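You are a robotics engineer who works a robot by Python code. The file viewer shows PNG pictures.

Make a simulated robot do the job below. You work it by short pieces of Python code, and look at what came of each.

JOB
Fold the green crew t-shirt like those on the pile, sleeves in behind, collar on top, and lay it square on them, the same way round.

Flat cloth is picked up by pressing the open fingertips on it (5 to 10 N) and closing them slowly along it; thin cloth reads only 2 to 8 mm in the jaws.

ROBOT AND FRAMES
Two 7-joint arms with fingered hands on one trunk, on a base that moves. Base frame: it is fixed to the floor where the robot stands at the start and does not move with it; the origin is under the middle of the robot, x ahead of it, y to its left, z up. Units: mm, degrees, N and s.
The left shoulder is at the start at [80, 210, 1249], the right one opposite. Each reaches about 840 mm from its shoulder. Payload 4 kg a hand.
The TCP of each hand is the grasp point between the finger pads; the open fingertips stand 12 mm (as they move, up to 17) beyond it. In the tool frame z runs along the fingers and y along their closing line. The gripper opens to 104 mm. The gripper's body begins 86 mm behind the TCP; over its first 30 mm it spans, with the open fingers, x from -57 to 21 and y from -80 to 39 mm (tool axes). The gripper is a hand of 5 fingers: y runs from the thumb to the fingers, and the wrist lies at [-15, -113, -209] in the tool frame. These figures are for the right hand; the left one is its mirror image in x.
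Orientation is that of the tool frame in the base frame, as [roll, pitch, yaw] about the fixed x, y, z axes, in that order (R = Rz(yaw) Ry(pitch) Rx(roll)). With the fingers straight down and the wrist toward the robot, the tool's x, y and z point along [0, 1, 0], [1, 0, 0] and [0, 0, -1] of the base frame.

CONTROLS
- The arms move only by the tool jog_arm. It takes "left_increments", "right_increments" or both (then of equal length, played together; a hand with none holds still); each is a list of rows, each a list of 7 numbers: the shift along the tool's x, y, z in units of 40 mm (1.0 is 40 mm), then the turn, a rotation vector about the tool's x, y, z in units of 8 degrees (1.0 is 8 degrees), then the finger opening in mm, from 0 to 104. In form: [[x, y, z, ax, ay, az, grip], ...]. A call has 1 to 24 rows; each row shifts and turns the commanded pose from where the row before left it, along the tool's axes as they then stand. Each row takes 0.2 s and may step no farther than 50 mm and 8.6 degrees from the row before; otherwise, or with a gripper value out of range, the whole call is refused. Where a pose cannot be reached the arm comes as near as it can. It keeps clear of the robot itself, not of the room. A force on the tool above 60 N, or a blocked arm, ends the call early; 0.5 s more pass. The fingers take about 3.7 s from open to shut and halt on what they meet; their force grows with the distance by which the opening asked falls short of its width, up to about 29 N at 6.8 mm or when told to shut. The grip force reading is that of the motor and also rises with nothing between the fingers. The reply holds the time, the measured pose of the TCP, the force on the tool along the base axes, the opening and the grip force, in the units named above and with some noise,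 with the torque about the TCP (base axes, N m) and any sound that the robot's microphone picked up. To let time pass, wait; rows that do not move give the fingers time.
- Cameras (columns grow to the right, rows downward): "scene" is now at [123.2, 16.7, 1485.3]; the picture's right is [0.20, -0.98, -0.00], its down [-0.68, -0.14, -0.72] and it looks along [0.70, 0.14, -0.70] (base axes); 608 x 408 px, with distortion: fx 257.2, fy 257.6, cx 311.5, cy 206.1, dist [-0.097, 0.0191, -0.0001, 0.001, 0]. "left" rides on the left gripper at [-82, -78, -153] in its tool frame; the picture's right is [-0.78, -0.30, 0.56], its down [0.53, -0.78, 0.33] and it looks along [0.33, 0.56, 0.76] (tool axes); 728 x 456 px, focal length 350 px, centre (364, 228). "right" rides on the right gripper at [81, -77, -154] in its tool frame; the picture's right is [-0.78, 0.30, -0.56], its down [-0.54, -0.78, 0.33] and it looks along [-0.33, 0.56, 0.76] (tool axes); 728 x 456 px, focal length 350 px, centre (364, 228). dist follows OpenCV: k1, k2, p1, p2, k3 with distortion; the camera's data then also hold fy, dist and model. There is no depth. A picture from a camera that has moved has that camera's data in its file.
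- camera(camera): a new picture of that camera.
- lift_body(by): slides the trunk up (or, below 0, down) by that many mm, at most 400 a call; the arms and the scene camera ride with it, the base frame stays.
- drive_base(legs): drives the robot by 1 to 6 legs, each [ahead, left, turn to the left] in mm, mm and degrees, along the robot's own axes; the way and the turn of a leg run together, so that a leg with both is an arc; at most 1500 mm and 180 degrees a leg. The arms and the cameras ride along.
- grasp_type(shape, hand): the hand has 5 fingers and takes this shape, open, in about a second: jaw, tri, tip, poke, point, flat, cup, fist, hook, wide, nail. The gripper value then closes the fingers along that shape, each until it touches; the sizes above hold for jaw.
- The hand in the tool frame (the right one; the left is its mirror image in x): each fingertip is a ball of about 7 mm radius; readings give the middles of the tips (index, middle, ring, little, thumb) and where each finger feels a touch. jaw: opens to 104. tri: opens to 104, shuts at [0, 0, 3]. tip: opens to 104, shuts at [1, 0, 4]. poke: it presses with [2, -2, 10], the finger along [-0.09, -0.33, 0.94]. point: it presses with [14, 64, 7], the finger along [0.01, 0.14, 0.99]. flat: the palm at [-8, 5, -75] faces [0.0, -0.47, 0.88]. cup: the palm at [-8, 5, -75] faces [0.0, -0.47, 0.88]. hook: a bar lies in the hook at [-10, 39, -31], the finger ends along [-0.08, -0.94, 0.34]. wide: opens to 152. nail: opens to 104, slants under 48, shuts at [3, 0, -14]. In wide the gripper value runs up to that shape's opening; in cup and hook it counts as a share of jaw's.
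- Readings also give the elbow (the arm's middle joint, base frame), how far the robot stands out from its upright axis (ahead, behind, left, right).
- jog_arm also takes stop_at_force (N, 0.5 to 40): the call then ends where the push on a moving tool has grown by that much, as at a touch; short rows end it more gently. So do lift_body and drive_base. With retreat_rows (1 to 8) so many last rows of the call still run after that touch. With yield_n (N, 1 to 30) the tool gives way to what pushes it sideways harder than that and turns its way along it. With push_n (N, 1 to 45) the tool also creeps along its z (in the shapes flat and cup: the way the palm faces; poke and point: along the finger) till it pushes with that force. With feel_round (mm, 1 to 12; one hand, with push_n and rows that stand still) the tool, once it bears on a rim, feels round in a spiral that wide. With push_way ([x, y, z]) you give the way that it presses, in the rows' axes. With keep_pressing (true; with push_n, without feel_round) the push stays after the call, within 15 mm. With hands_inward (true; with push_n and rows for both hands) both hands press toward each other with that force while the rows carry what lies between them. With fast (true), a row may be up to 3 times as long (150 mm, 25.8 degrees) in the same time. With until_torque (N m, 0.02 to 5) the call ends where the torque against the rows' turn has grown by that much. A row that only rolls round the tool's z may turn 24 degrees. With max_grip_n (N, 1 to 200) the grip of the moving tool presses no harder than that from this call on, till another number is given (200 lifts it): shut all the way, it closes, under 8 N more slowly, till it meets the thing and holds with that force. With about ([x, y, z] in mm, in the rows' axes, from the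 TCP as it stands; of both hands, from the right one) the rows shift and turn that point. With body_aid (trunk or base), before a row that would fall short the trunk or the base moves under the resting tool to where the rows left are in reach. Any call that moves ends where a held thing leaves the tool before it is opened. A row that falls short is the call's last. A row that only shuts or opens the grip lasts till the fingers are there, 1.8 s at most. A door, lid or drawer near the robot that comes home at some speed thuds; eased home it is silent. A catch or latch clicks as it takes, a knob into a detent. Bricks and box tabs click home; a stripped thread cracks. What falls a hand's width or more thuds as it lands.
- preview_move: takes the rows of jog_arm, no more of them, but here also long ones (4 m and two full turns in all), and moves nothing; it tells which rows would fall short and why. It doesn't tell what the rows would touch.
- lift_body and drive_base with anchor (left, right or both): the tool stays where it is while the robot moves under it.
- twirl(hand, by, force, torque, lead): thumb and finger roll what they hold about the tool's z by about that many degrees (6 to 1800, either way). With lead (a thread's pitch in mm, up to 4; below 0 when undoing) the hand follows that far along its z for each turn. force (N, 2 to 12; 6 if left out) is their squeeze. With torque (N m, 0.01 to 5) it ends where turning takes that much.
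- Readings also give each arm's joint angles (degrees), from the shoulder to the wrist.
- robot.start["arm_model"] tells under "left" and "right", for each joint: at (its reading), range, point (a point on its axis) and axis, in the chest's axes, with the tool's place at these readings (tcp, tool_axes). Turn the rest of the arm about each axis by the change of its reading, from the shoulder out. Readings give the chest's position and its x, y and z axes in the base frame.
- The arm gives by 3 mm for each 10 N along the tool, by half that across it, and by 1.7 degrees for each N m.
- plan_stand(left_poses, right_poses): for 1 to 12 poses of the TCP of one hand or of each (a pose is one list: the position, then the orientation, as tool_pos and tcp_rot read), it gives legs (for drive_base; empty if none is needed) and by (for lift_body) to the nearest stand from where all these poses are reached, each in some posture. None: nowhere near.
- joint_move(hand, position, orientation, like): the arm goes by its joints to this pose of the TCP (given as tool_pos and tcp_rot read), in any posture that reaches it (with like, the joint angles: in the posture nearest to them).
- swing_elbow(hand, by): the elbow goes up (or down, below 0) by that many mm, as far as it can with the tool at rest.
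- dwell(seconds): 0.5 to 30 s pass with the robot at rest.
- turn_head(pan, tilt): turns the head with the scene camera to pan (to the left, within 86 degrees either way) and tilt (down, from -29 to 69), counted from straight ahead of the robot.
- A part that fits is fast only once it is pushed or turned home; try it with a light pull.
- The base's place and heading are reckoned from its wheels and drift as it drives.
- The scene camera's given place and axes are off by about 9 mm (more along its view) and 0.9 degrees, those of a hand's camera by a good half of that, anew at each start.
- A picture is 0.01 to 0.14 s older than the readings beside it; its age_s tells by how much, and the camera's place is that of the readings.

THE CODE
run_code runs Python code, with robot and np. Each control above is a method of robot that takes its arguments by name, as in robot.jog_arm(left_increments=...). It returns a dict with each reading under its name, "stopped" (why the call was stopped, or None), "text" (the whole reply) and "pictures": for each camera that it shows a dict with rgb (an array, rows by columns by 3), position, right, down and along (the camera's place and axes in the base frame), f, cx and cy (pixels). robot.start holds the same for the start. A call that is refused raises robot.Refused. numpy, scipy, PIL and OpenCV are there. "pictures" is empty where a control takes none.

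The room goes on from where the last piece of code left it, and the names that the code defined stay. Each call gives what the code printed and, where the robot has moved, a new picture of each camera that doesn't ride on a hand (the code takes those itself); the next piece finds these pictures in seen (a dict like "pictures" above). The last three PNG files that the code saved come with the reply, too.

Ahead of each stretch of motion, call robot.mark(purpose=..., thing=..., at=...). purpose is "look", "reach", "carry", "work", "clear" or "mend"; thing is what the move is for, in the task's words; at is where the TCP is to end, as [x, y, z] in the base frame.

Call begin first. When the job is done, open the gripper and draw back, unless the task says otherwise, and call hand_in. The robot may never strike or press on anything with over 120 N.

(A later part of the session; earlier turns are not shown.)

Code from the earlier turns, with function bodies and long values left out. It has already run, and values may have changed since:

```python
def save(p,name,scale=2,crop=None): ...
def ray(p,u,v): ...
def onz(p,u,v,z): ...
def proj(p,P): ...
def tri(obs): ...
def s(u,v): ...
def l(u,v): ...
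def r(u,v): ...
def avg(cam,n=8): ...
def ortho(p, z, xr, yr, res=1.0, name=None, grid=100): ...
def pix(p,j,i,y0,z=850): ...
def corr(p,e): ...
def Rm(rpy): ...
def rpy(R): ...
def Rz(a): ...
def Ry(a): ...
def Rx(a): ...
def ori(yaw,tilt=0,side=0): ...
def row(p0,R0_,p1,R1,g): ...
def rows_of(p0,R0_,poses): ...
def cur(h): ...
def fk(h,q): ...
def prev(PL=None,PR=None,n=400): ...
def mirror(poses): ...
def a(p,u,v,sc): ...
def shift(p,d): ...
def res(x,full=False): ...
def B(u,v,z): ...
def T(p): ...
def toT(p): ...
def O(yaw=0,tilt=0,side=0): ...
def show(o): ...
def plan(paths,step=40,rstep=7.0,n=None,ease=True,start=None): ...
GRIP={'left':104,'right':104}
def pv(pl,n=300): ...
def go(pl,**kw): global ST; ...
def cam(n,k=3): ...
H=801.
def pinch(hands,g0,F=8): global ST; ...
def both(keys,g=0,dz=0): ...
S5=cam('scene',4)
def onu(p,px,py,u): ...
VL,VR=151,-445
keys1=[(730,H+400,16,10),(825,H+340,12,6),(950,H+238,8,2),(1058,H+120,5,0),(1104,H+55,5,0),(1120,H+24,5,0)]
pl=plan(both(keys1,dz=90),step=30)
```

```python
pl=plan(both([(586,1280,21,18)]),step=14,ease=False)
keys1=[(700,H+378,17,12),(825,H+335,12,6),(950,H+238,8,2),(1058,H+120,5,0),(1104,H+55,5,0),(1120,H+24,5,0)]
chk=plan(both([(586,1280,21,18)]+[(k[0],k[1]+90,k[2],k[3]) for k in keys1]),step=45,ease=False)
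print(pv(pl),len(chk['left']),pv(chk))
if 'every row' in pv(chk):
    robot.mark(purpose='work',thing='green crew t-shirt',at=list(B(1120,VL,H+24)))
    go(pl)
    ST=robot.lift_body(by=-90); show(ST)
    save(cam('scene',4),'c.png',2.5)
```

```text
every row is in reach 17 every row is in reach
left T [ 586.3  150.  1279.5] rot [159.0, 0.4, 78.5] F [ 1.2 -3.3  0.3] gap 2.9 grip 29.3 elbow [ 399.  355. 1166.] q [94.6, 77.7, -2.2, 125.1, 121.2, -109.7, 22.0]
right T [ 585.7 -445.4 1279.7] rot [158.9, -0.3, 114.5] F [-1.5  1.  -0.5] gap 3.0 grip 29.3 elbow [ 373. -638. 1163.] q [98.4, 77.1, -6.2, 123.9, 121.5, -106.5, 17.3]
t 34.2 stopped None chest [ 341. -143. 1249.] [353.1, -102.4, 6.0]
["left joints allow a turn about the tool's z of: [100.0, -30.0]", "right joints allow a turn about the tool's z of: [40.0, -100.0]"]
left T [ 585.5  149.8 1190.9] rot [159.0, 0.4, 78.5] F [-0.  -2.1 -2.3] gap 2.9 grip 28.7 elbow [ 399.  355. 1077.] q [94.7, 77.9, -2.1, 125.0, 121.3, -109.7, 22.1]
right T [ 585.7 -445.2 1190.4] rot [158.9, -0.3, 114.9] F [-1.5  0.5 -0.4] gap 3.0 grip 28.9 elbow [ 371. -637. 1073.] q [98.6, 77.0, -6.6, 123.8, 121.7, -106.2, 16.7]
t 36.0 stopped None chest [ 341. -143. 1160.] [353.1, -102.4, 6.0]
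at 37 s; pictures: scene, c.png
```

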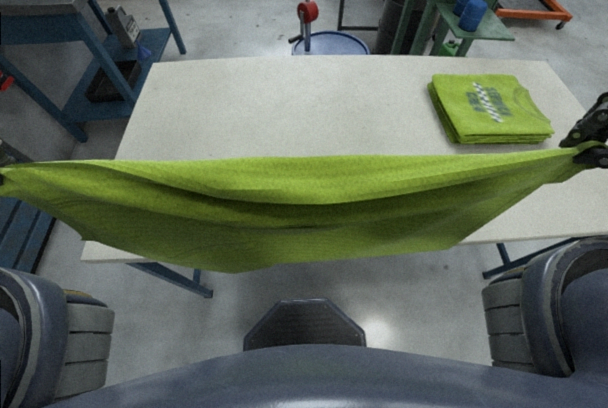

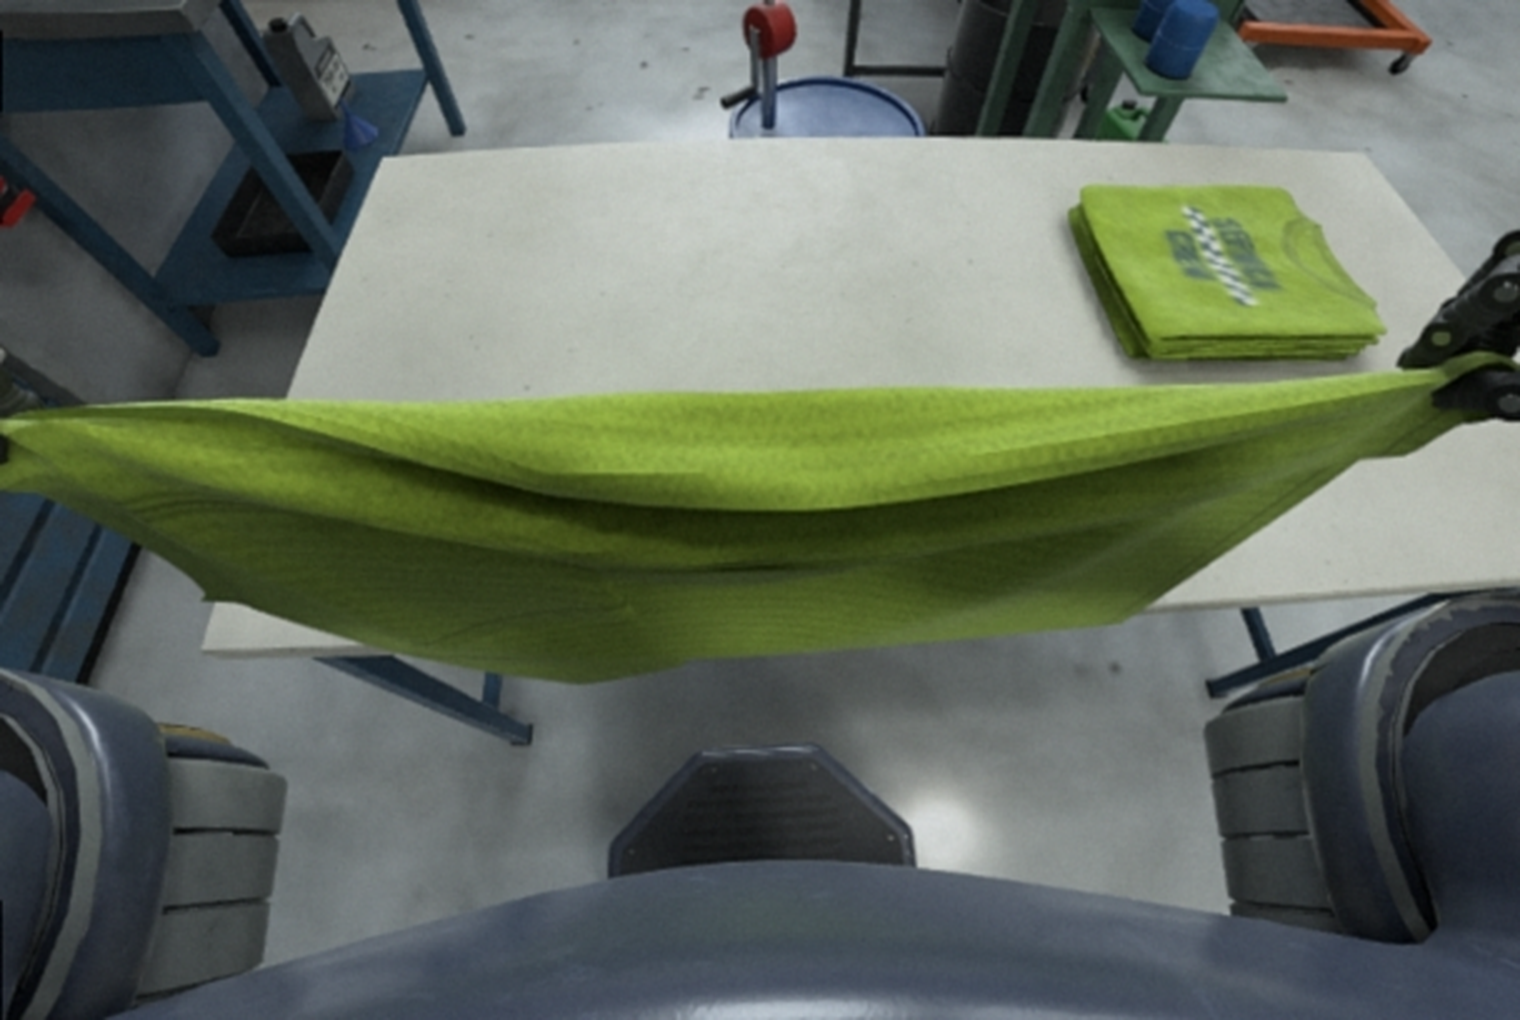

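```python
pl=plan(both([(700,H+374,17,12),(825,H+332,12,6),(950,H+238,8,2),(1000,H+187,6,1)]),step=26)
print(len(pl['left']),pv(pl))
go(pl)
L4=cam('left',1); R4=cam('right',1); S5=cam('scene',4)
save(L4,'a.png',1.5); save(R4,'b.png',1.5); save(S5,'c.png',4,(100,30,500,300))
```

```text
22 every row is in reach
left T [1000.7  151.3  986. ] rot [173.9, -0.1, 95.3] F [ 0.8 -2.5 -1.6] gap 0.5 grip 29.4 elbow [ 608.  289. 1078.] q [46.8, 75.9, -65.1, 74.6, 53.8, -68.5, 20.5]
right T [1001.1 -446.   988.7] rot [173.9, 0.1, 97.6] F [-0.7 -0.7 -0.3] gap 1.1 grip 29.2 elbow [ 603. -579. 1089.] q [46.9, 77.9, -67.0, 73.1, 56.6, -66.9, 20.0]
t 41.5 stopped None chest [ 344. -143. 1159.] [353.1, -102.4, 6.0]
["left joints allow a turn about the tool's z of: [80.0, -120.0]", "right joints allow a turn about the tool's z of: [110.0, -80.0]"]
at 42 s; pictures: scene, a.png, b.png, c.png
```

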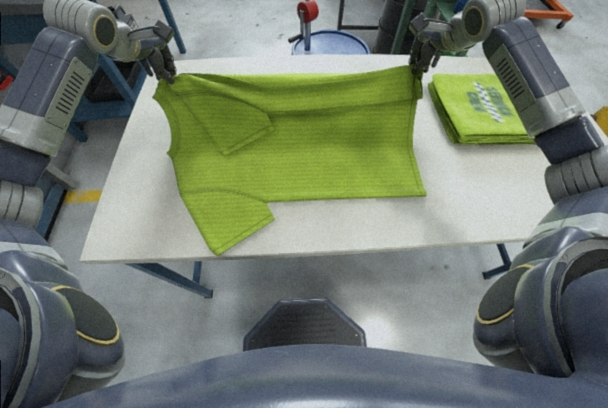

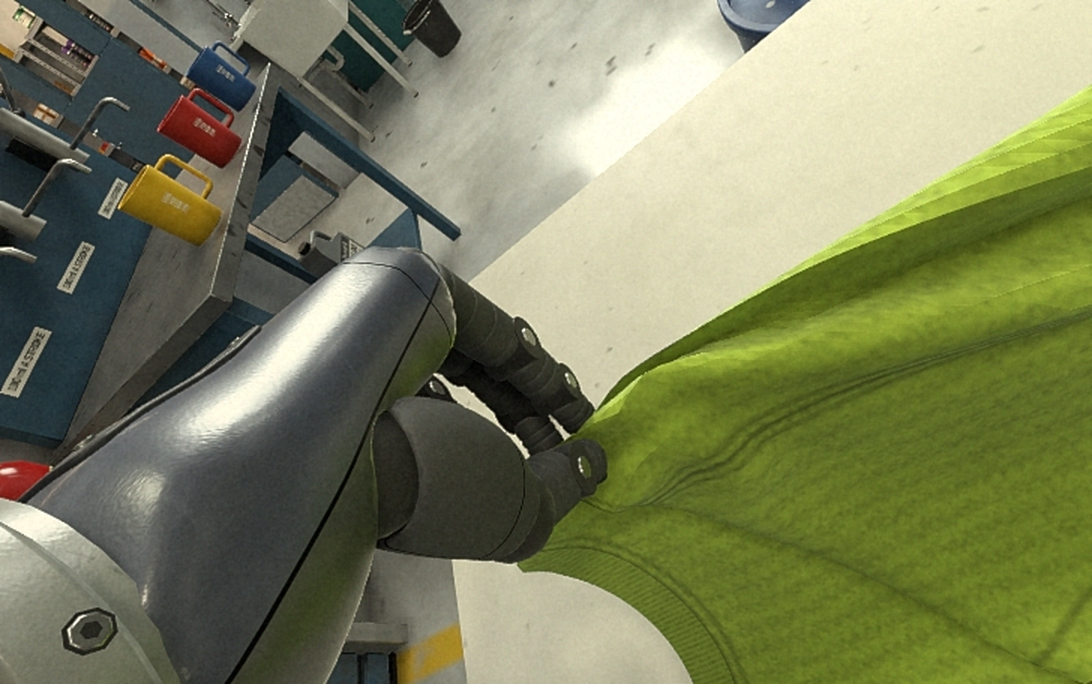

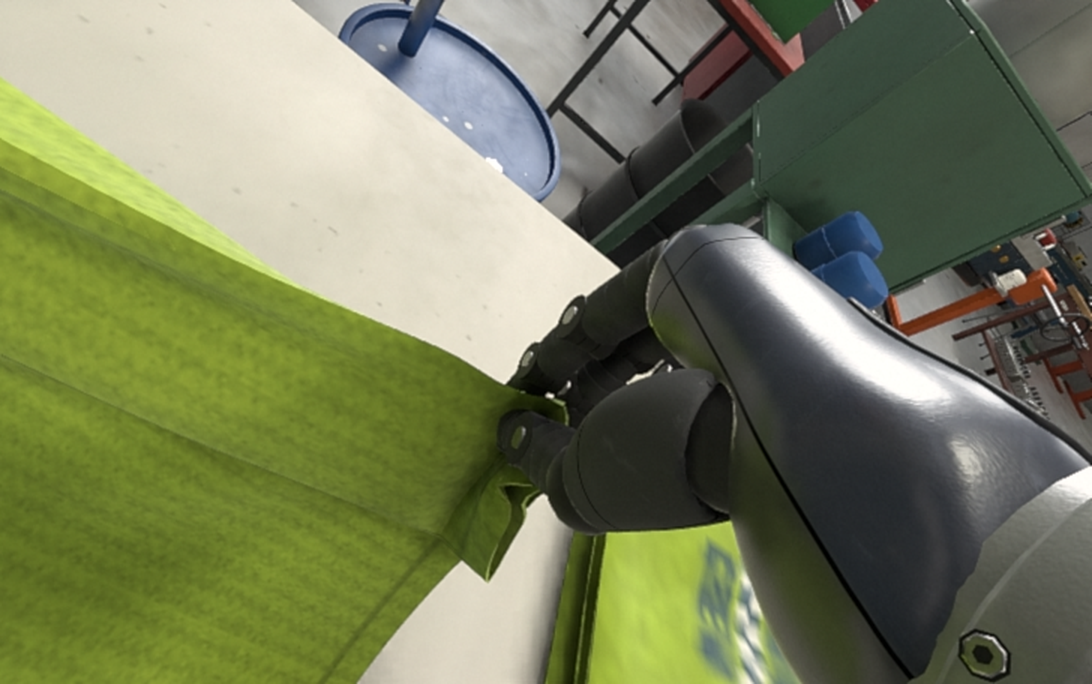

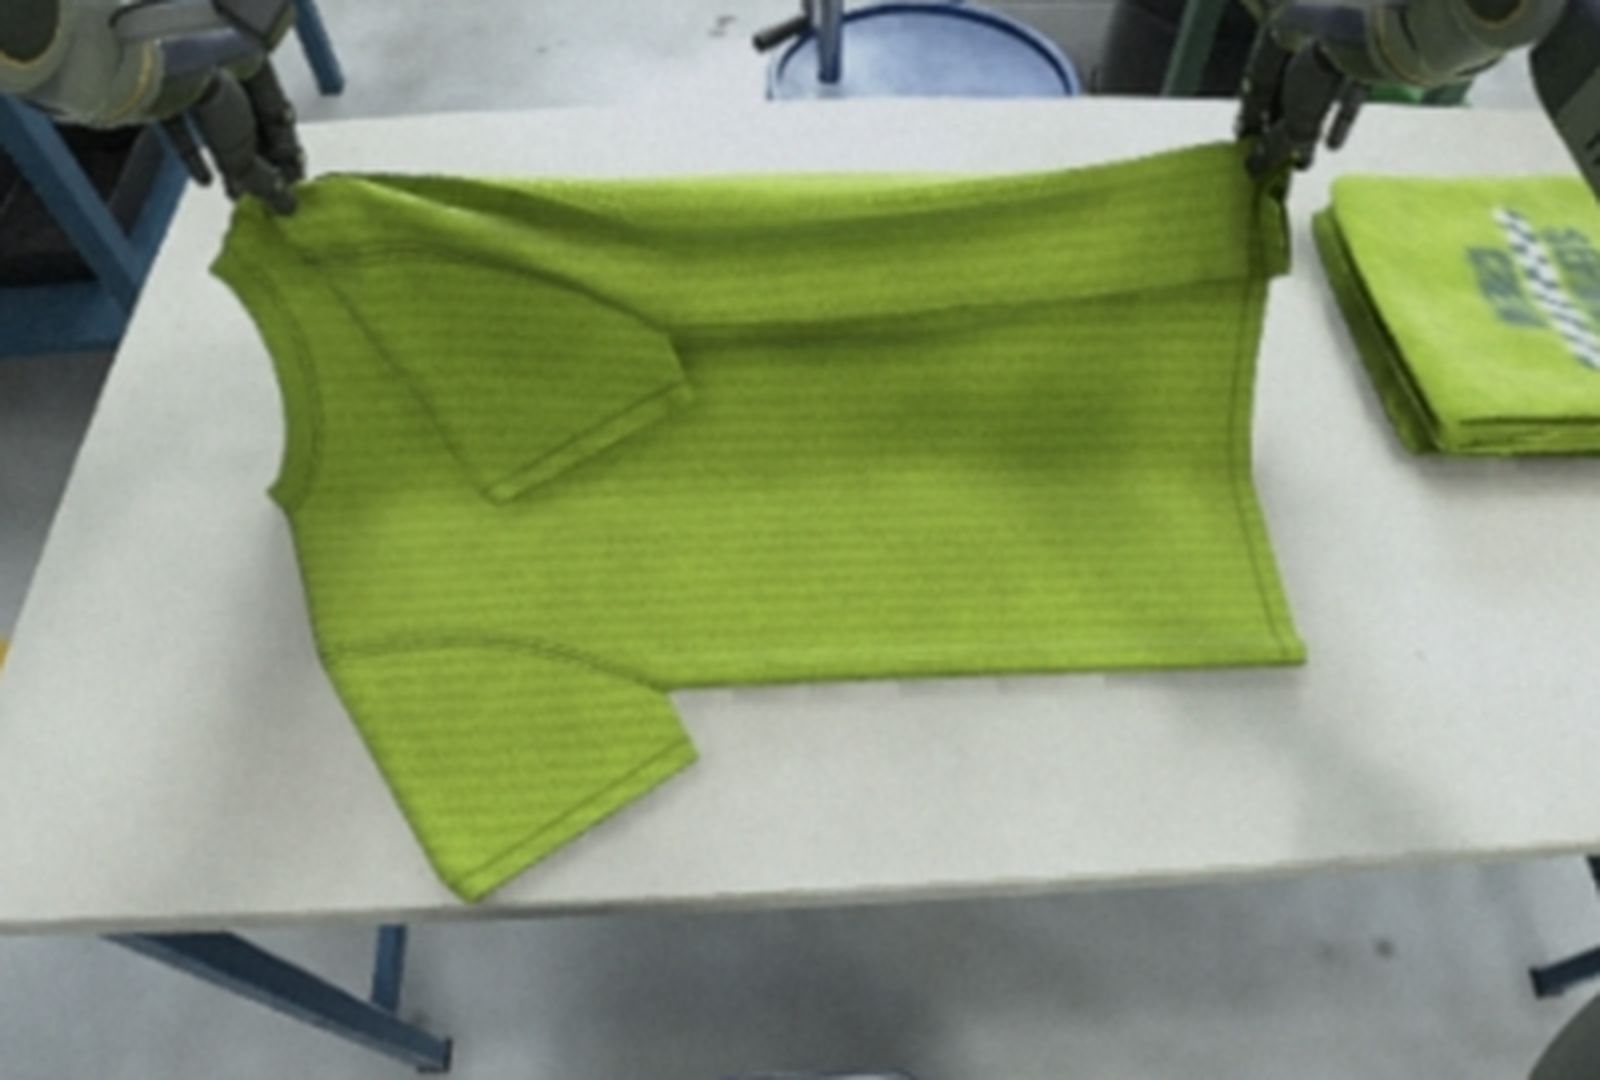

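```python
pl=plan(both([(1058,H+120,5,0),(1104,H+56,5,0),(1124,H+23,5,0)]),step=24)
print(len(pl['left']),pv(pl))
go(pl)
L4=cam('left',1); R4=cam('right',1); S5=cam('scene',6)
save(L4,'a.png',1.5); save(R4,'b.png',1.5); ortho(S5,H+6,(550,1300),(-700,350),0.8,'c.png',100)
```

```text
11 every row is in reach
left T [1122.7  152.1  823.9] rot [175.1, -0.1, 96.6] F [ 1.4 -1.4 -0.9] gap 0.5 grip 29.0 elbow [ 689.  163. 1064.] q [16.6, 73.2, -59.8, 14.1, 61.1, -38.6, -6.1]
right T [1125.7 -446.   823.1] rot [174.9, 0.0, 96.4] F [ 0.5 -0.9  0.2] gap 1.3 grip 29.2 elbow [ 695. -436. 1074.] q [12.9, 75.3, -59.0, 5.9, 67.0, -36.7, -13.3]
t 45.7 stopped None chest [ 345. -142. 1160.] [353.1, -102.4, 6.0]
["left joints allow a turn about the tool's z of: [0.0, -40.0]", "right joints allow a turn about the tool's z of: [0.0, 0.0]"]
at 46 s; pictures: scene, a.png, b.png, c.png
```

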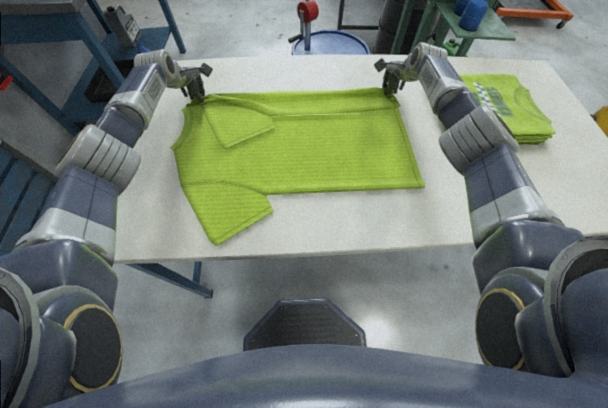

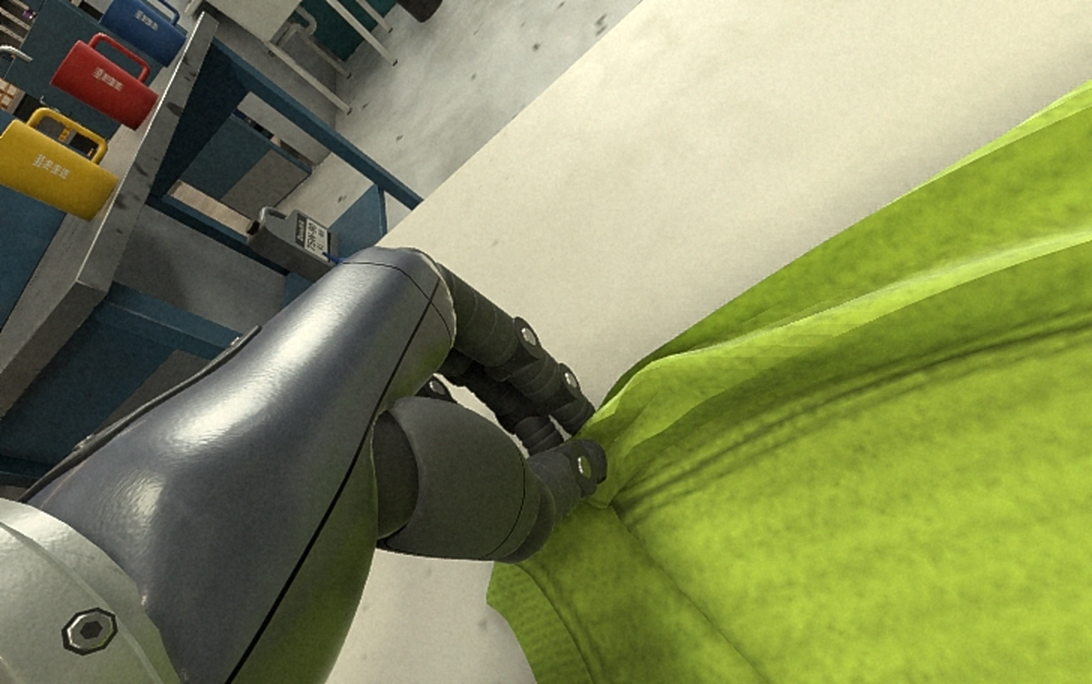

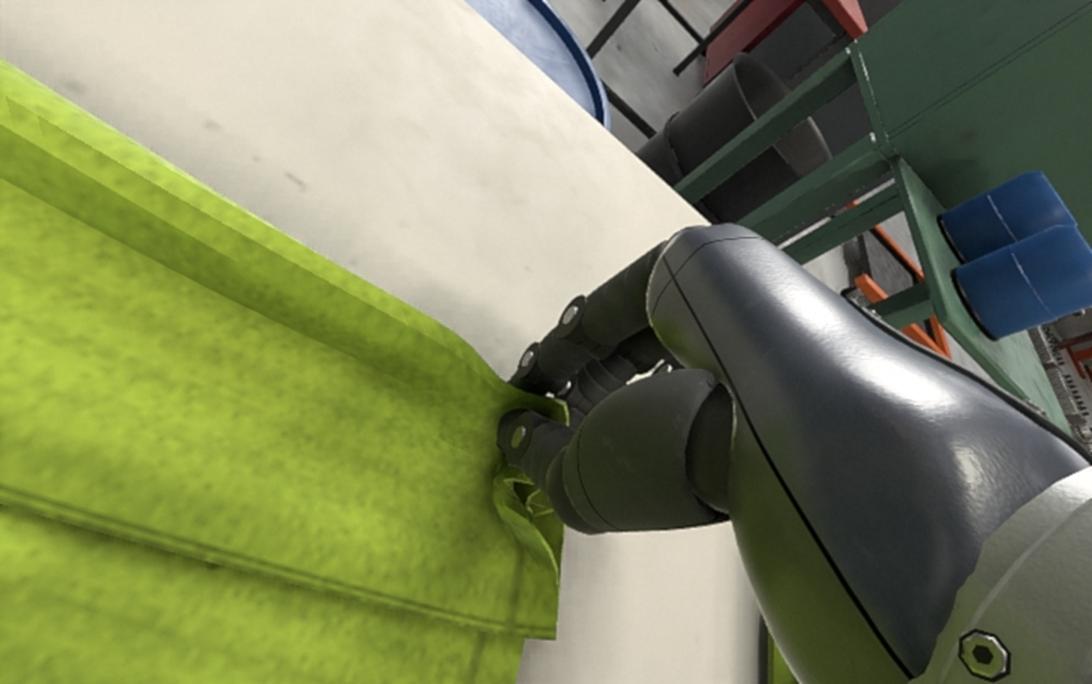

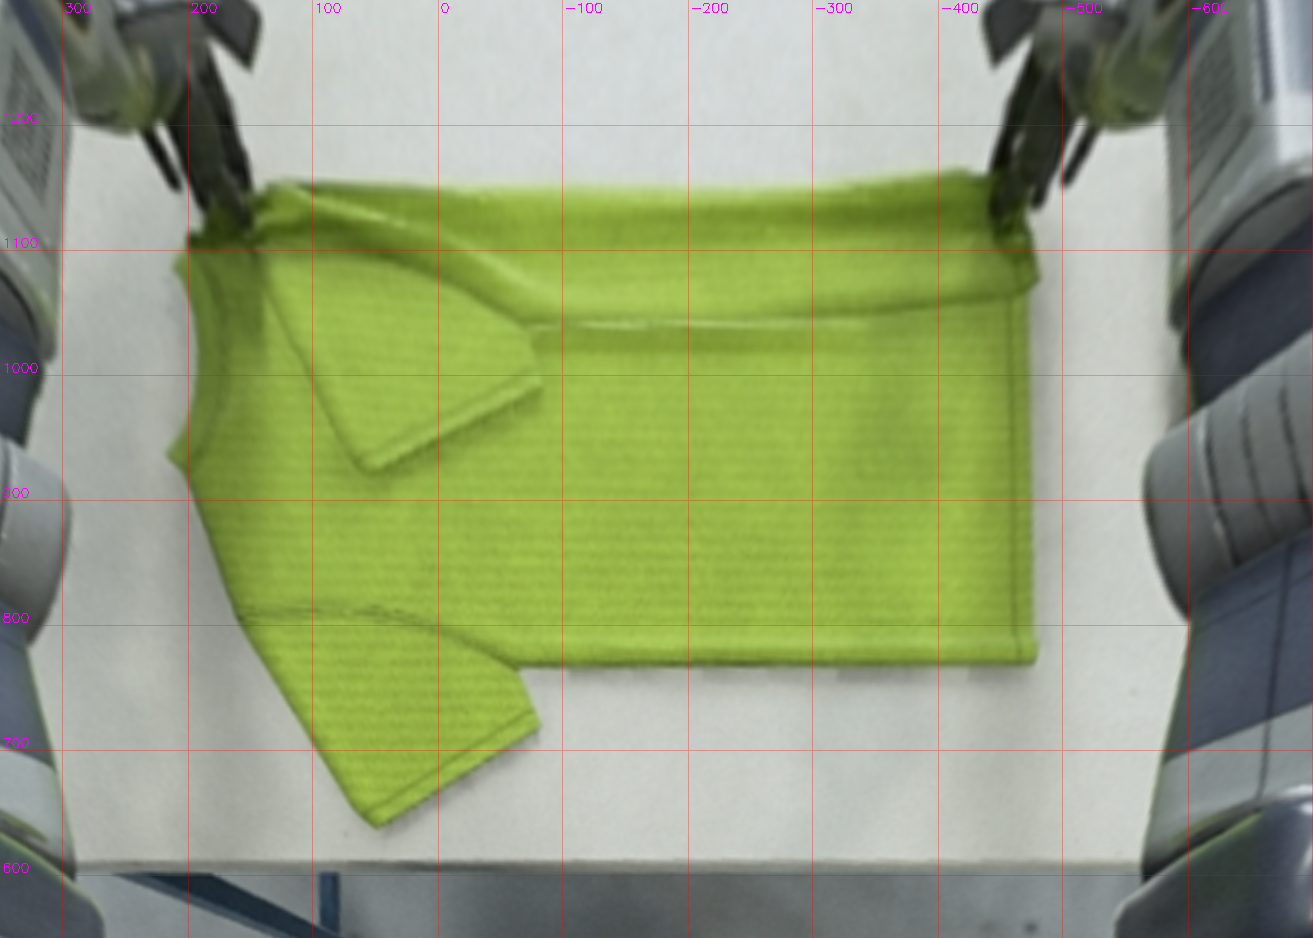

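```python
robot.mark(purpose='clear',thing='green crew t-shirt',at=list(B(1124,VL,H+115)))
rw=[[0,0,0,0,0,0,18],[0,0,-0.05,0,0,0,28],[0,0,-0.05,0,0,0,36],[0,0,-0.05,0,0,0,42]]
ST=robot.jog_arm(left_increments=rw,right_increments=rw); GRIP.update(left=42,right=42); show(ST)
ST=robot.lift_body(by=90); show(ST)
L4=cam('left',1); R4=cam('right',1); S5=cam('scene',8)
save(L4,'a.png',1.5); save(R4,'b.png',1.5); ortho(S5,H+6,(550,1300),(-700,350),0.8,'c.png',100)
```

```text
left T [1122.2  152.   830.3] rot [175.1, -0.1, 96.6] F [ 1.7 -0.4 -1.4] gap 39.7 grip 0.1 elbow [ 688.  167. 1064.] q [17.5, 73.3, -60.2, 16.0, 60.2, -39.7, -4.6]
right T [1126.  -446.3  829.1] rot [174.9, 0.0, 96.4] F [-0.2 -0.1 -0.1] gap 39.8 grip 0.1 elbow [ 693. -440. 1075.] q [13.7, 75.5, -59.5, 7.6, 66.2, -37.6, -11.8]
t 47.9 stopped None chest [ 345. -143. 1160.] [353.1, -102.4, 6.0]
["left joints allow a turn about the tool's z of: [0.0, -40.0]", "right joints allow a turn about the tool's z of: [0.0, 0.0]"]
left T [1122.5  151.2  918.9] rot [175.2, -0.1, 96.6] F [-1.3 -0.5 -0.9] gap 39.7 grip 0.0 elbow [ 688.  168. 1155.] q [17.5, 73.4, -61.8, 16.0, 61.6, -39.5, -4.4]
right T [1125.6 -446.   918.2] rot [175.0, -0.1, 96.4] F [-0.8  0.6 -0.2] gap 39.8 grip 0.1 elbow [ 692. -443. 1164.] q [14.2, 75.2, -61.2, 8.6, 67.1, -37.7, -11.0]
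t 49.5 stopped None chest [ 346. -143. 1250.] [353.1, -102.4, 6.0]
at 50 s; pictures: scene, a.png, b.png, c.png
```

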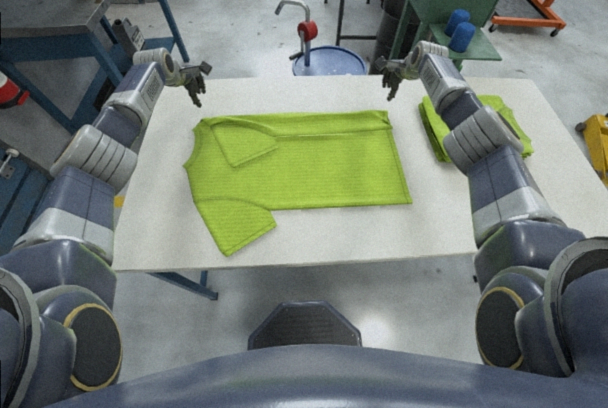

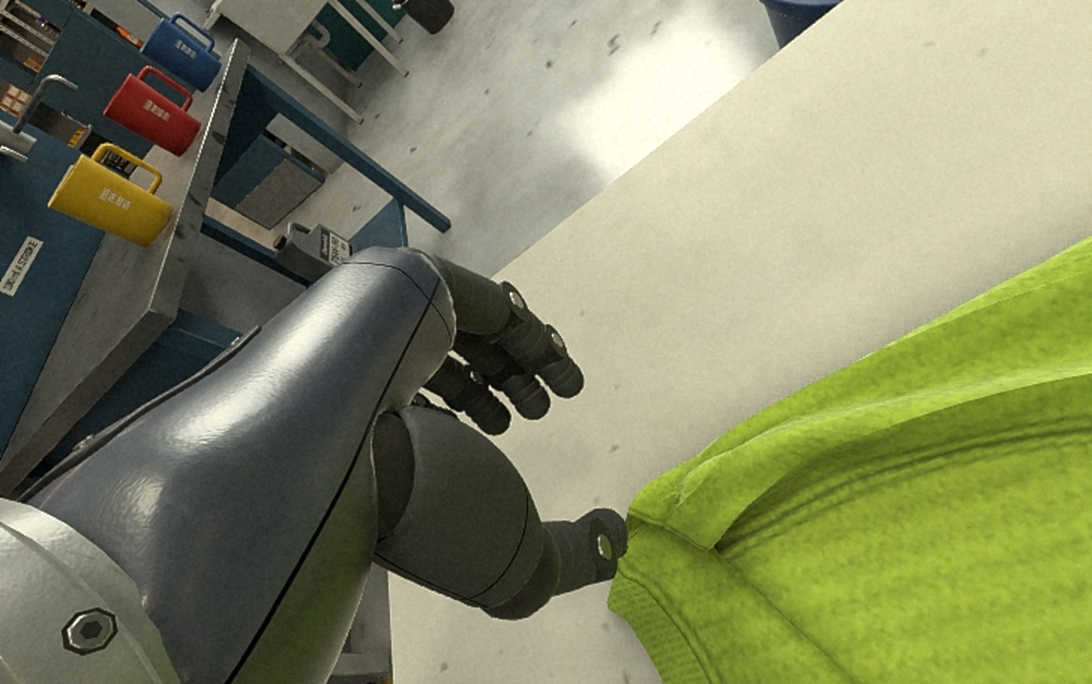

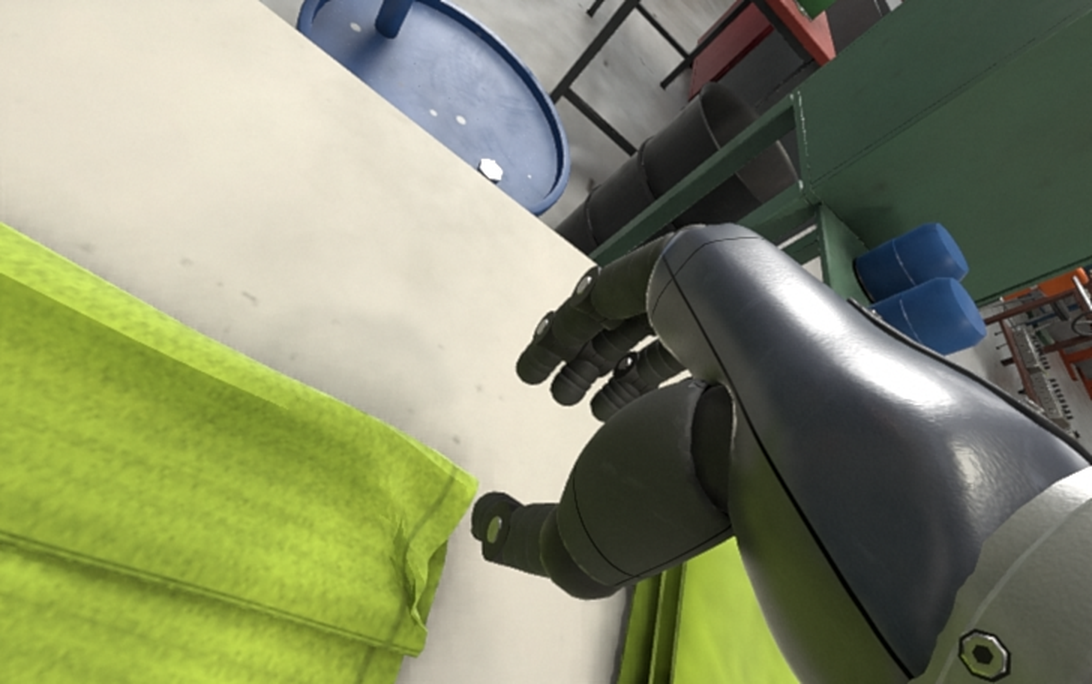

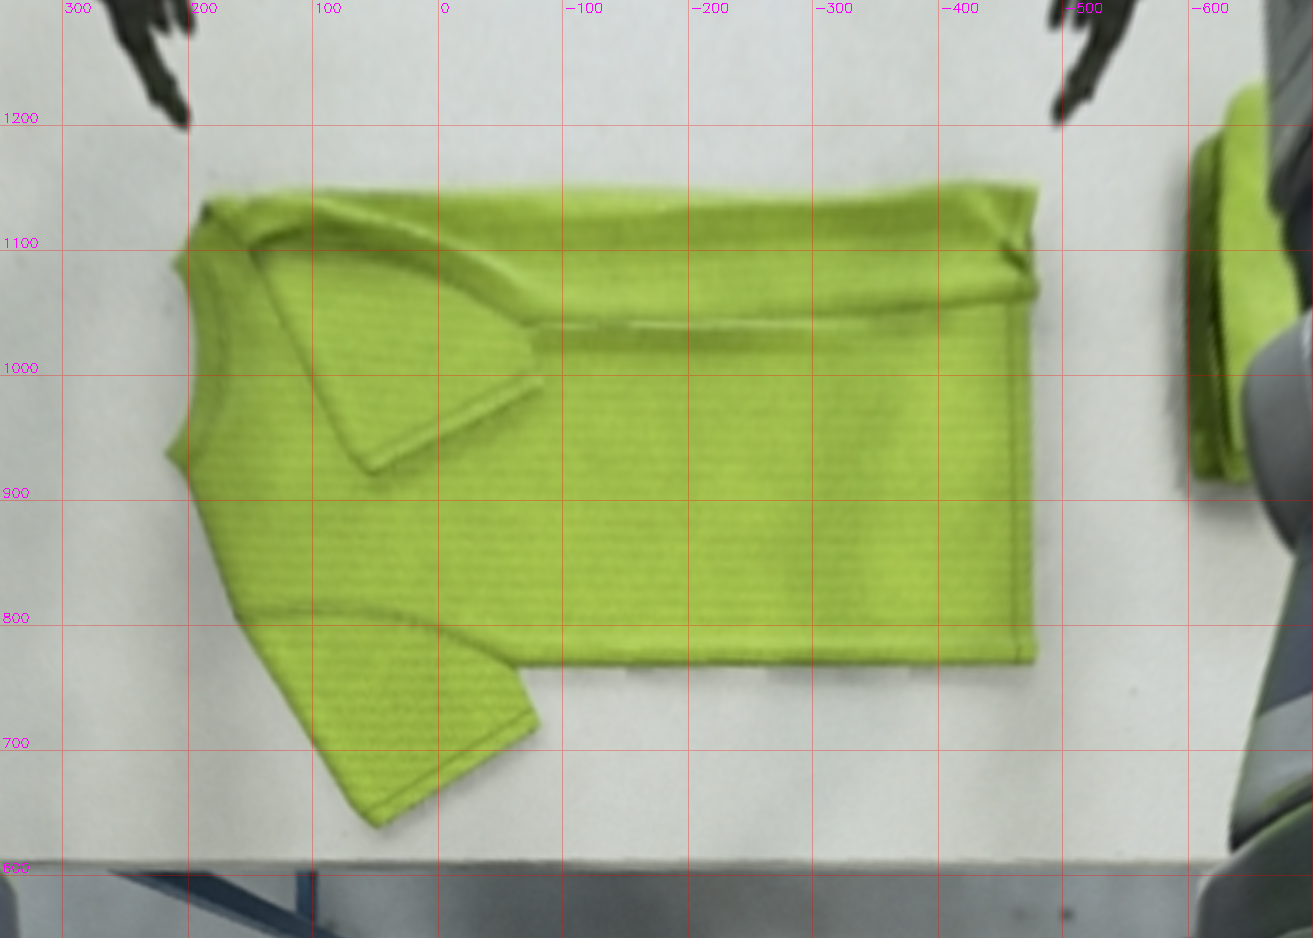

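```python
pl=plan({'left':[(B(900,95,915),O(0,2),42),(B(720,42,880),O(),42),(B(677,35,835),O(),42)],
         'right':[(B(960,-446,915),O(0,2),42),(B(830,-446,880),O(),42),(B(801,-446,835),O(),42)]},step=40)
print(len(pl['left']),pv(pl))
if 'every row' in pv(pl):
    robot.mark(purpose='reach',thing='green crew t-shirt',at=list(B(677,35,813)))
    go(pl)
    L4=cam('left',1); R4=cam('right',1)
    ortho(L4,H+5,(560,860),(-150,150),0.4,'a.png',50); ortho(R4,H+5,(680,980),(-560,-260),0.4,'b.png',50)
```

```text
15 every row is in reach
left T [677.4  35.4 836.2] rot [180.0, -0.1, 96.4] F [ 0.1 -0.2 -1.2] gap 39.8 grip 0.0 elbow [ 410.  308. 1070.] q [90.0, 50.6, -139.8, 123.7, -4.1, -64.4, 67.7]
right T [ 798.5 -444.9  836.9] rot [179.9, -0.1, 96.2] F [ 0.1 -0.2 -0.1] gap 39.8 grip 0.0 elbow [ 401. -562. 1033.] q [89.2, 43.3, -102.7, 101.3, 29.0, -54.5, 21.9]
t 53.6 stopped None chest [ 342. -143. 1249.] [353.1, -102.4, 6.0]
["left joints allow a turn about the tool's z of: [60.0, -70.0]", "right joints allow a turn about the tool's z of: [100.0, -190.0]"]
at 54 s; pictures: scene, a.png, b.png
```

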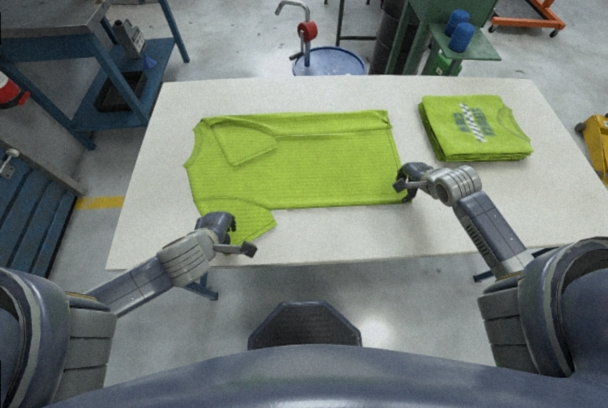

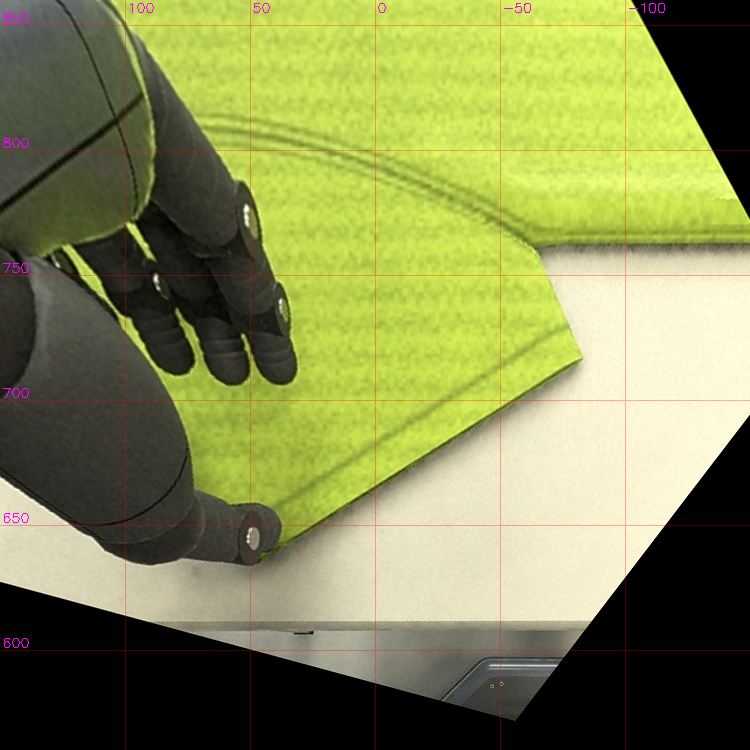

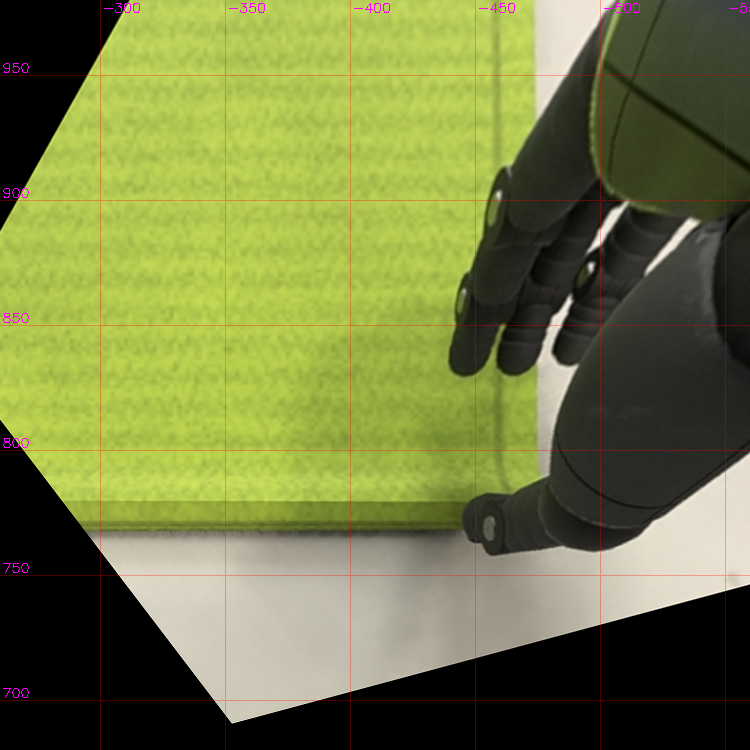

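```python
def press(d,g,F=8,n=5):
    """d: {hand:(dx,dy,dz) in tool mm}"""
    global ST
    RW={h+'_increments':[[x/40*.6,y/40*.6,z/40*.6,0,0,0,g],[x/40*.4,y/40*.4,z/40*.4,0,0,0,g]]+[[0,0,0,0,0,0,g]]*n for h,(x,y,z) in d.items()}
    ST=robot.jog_arm(**RW,push_n=F); show(ST)
press({'left':(0,0,14),'right':(0,4,14)},42)
if min(ST['left_force'][2],ST['right_force'][2])>4.5:
    robot.mark(purpose='work',thing='green crew t-shirt',at=list(B(677,35,813)))
    pinch(('left','right'),40)
L4=cam('left',1); R4=cam('right',1); S5=cam('scene',8)
save(L4,'a.png',1.5); save(R4,'b.png',1.5); ortho(S5,H+6,(550,1300),(-700,350),0.8,'c.png',100)
```

```text
left T [677.8  35.1 813.2] rot [179.5, 0.0, 96.5] F [ 1.3 -0.3  6.7] gap 40.3 grip 0.0 elbow [ 408.  305. 1065.] q [90.7, 49.2, -142.5, 119.4, -7.6, -60.9, 69.8]
right T [ 803.  -445.3  812.5] rot [179.3, 0.0, 96.3] F [-0.5 -0.8  7.2] gap 42.1 grip 0.1 elbow [ 402. -554. 1026.] q [89.0, 41.0, -104.1, 96.9, 27.0, -50.1, 21.0]
t 55.5 stopped None chest [ 340. -143. 1249.] [353.1, -102.4, 5.9]
['left_mean force: [1.92, -0.15, 7.09]', 'right_mean force: [-0.02, -0.64, 5.6]', "left joints allow a turn about the tool's z of: [60.0, -90.0]", "right joints allow a turn about the tool's z of: [110.0, -180.0]"]
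left T [678.3  35.8 812.1] rot [179.5, 0.0, 96.5] F [1.9 0.9 8.5] gap 4.6 grip 28.7 elbow [ 407.  305. 1065.] q [90.8, 49.3, -142.5, 119.2, -7.6, -60.6, 69.9]
right T [ 803.4 -445.7  812.4] rot [179.5, -0.1, 96.3] F [-0.1 -1.8  8.1] gap 5.4 grip 28.9 elbow [ 402. -554. 1026.] q [88.8, 41.0, -103.9, 96.7, 27.2, -50.3, 20.9]
t 60.4 stopped None chest [ 340. -143. 1249.] [353.1, -102.4, 5.9]
['left_mean force: [2.44, 0.28, 7.79]', 'right_mean force: [0.67, -1.21, 8.05]', "left joints allow a turn about the tool's z of: [60.0, -90.0]", "right joints allow a turn about the tool's z of: [110.0, -180.0]"]
at 61 s; pictures: scene, a.png, b.png, c.png
```

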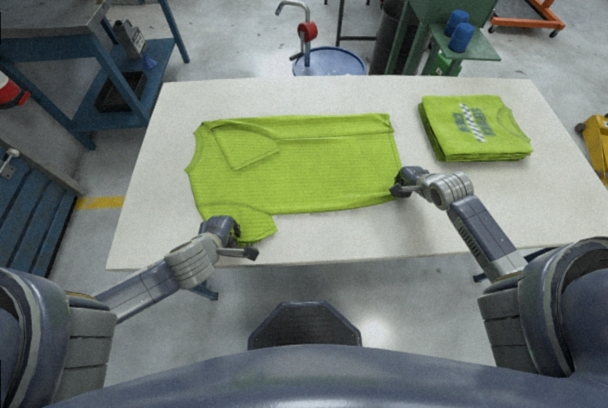

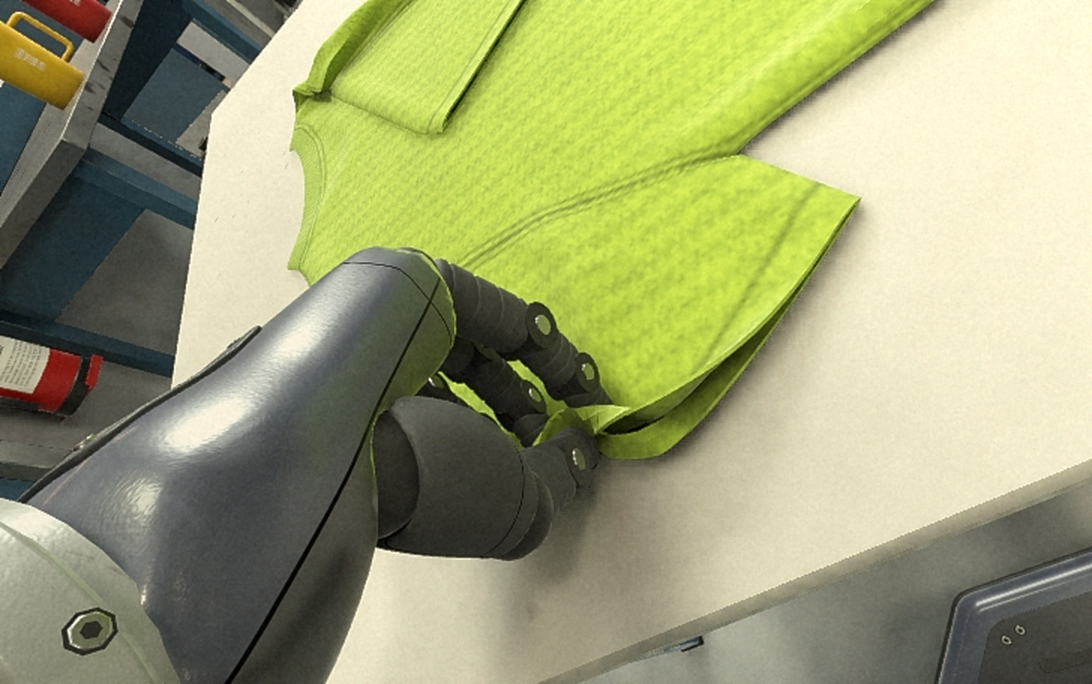

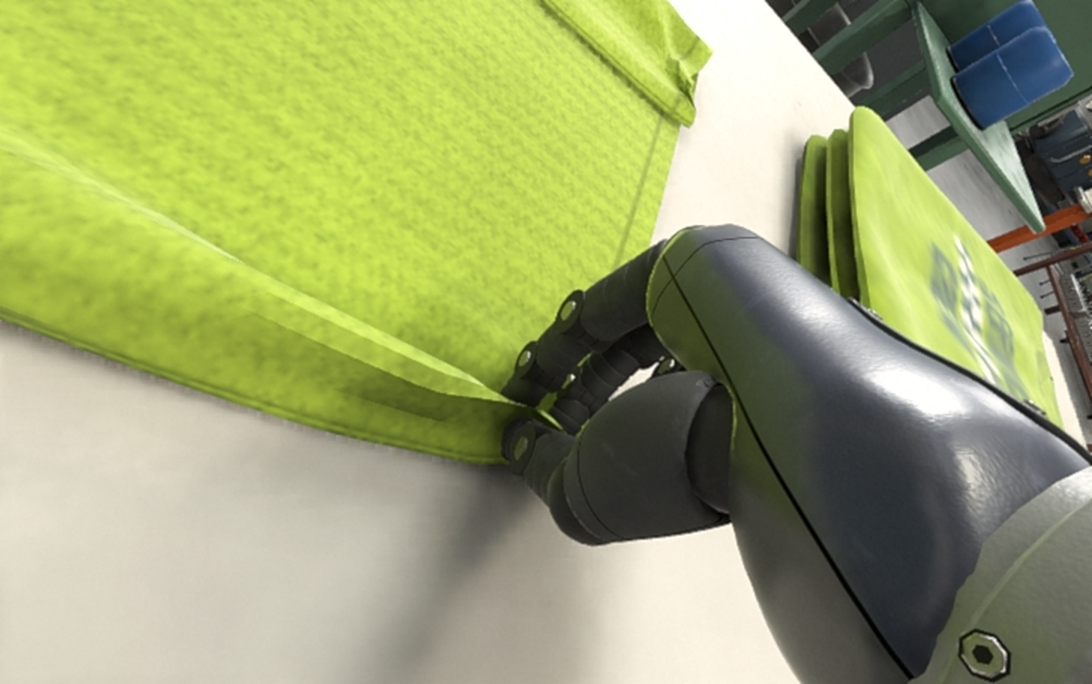

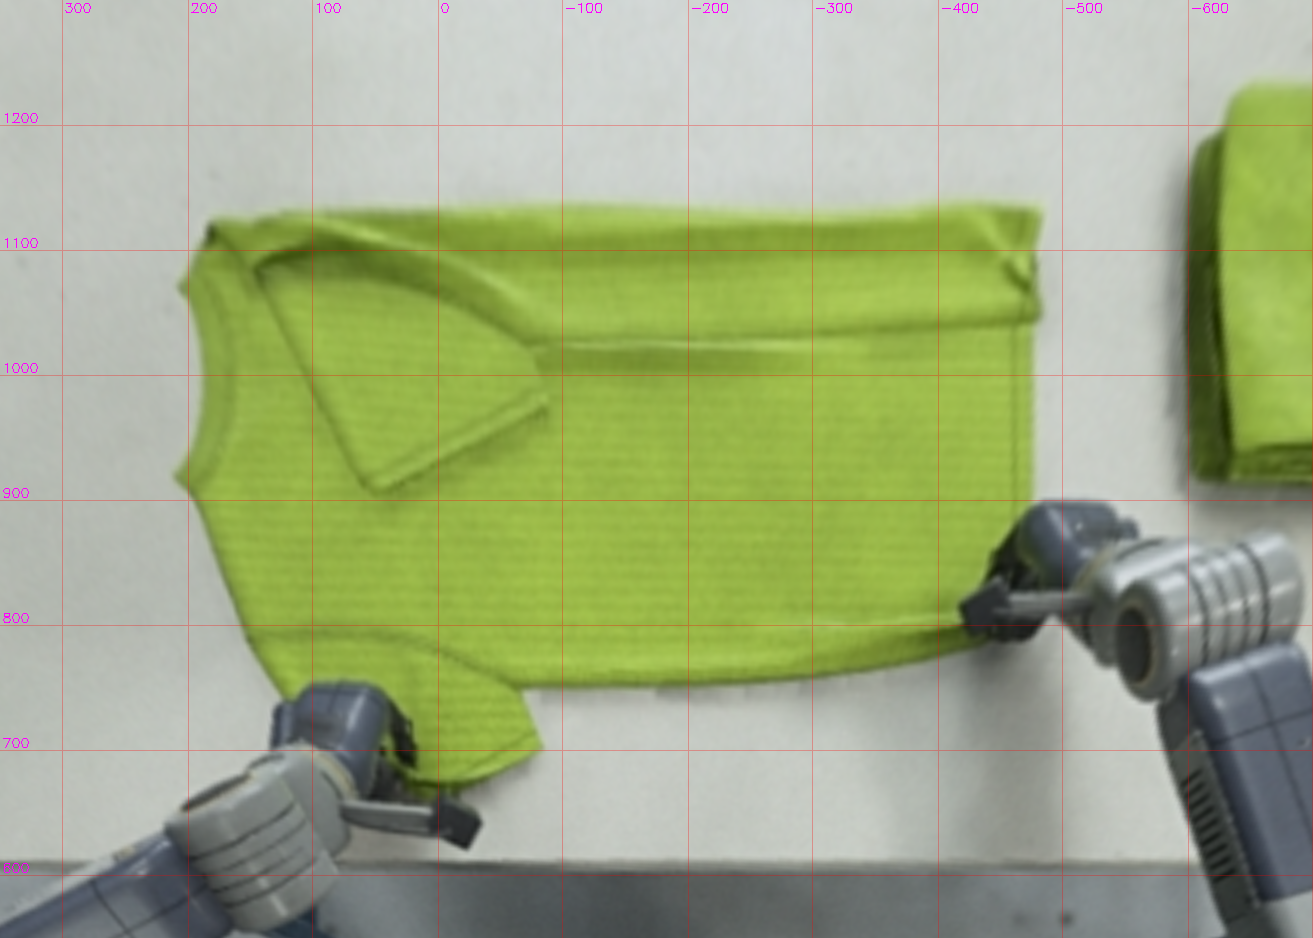

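```python
UF=862
kl=[];kr=[]
for th_ in (25,50,75,100,125,150,170):
    t=np.radians(th_); f=th_/180
    kl.append((B(UF-180*np.cos(t)-4*(1-f)-6*f,36,815+140*np.sin(t)+24*f),O(0,-8*f),0))
    kr.append((B(UF-57*np.cos(t)-2-2*f,-446,815+55*np.sin(t)+20*f),O(0,-32*f),0))
pl=plan({'left':kl,'right':kr},step=26)
print(len(pl['left']),pv(pl))
if 'every row' in pv(pl):
    robot.mark(purpose='work',thing='green crew t-shirt',at=list(kl[-1][0]))
    go(pl)
    L4=cam('left',1); R4=cam('right',1); S5=cam('scene',8)
    save(L4,'a.png',1.5); save(R4,'b.png',1.5); ortho(S5,H+10,(650,1300),(-700,350),0.8,'c.png',100)
```

```text
22 every row is in reach
left T [1033.4   36.2  855. ] rot [-172.2, 0.1, 96.5] F [ 0.6 -1.5 -0.8] gap 1.6 grip 28.7 elbow [ 672.  169. 1116.] q [18.5, 64.8, -72.3, 39.5, 49.0, -53.8, 24.3]
right T [ 914.1 -444.9  838.8] rot [-149.4, 0.3, 96.8] F [ 0.9 -0.4 -0.4] gap 4.2 grip 29.4 elbow [ 628. -522. 1113.] q [34.4, 64.0, -74.9, 45.0, 60.0, -75.2, 8.8]
t 65.8 stopped None chest [ 344. -143. 1249.] [353.1, -102.4, 6.0]
["left joints allow a turn about the tool's z of: [40.0, -50.0]", "right joints allow a turn about the tool's z of: [70.0, -40.0]"]
at 66 s; pictures: scene, a.png, b.png, c.png
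```

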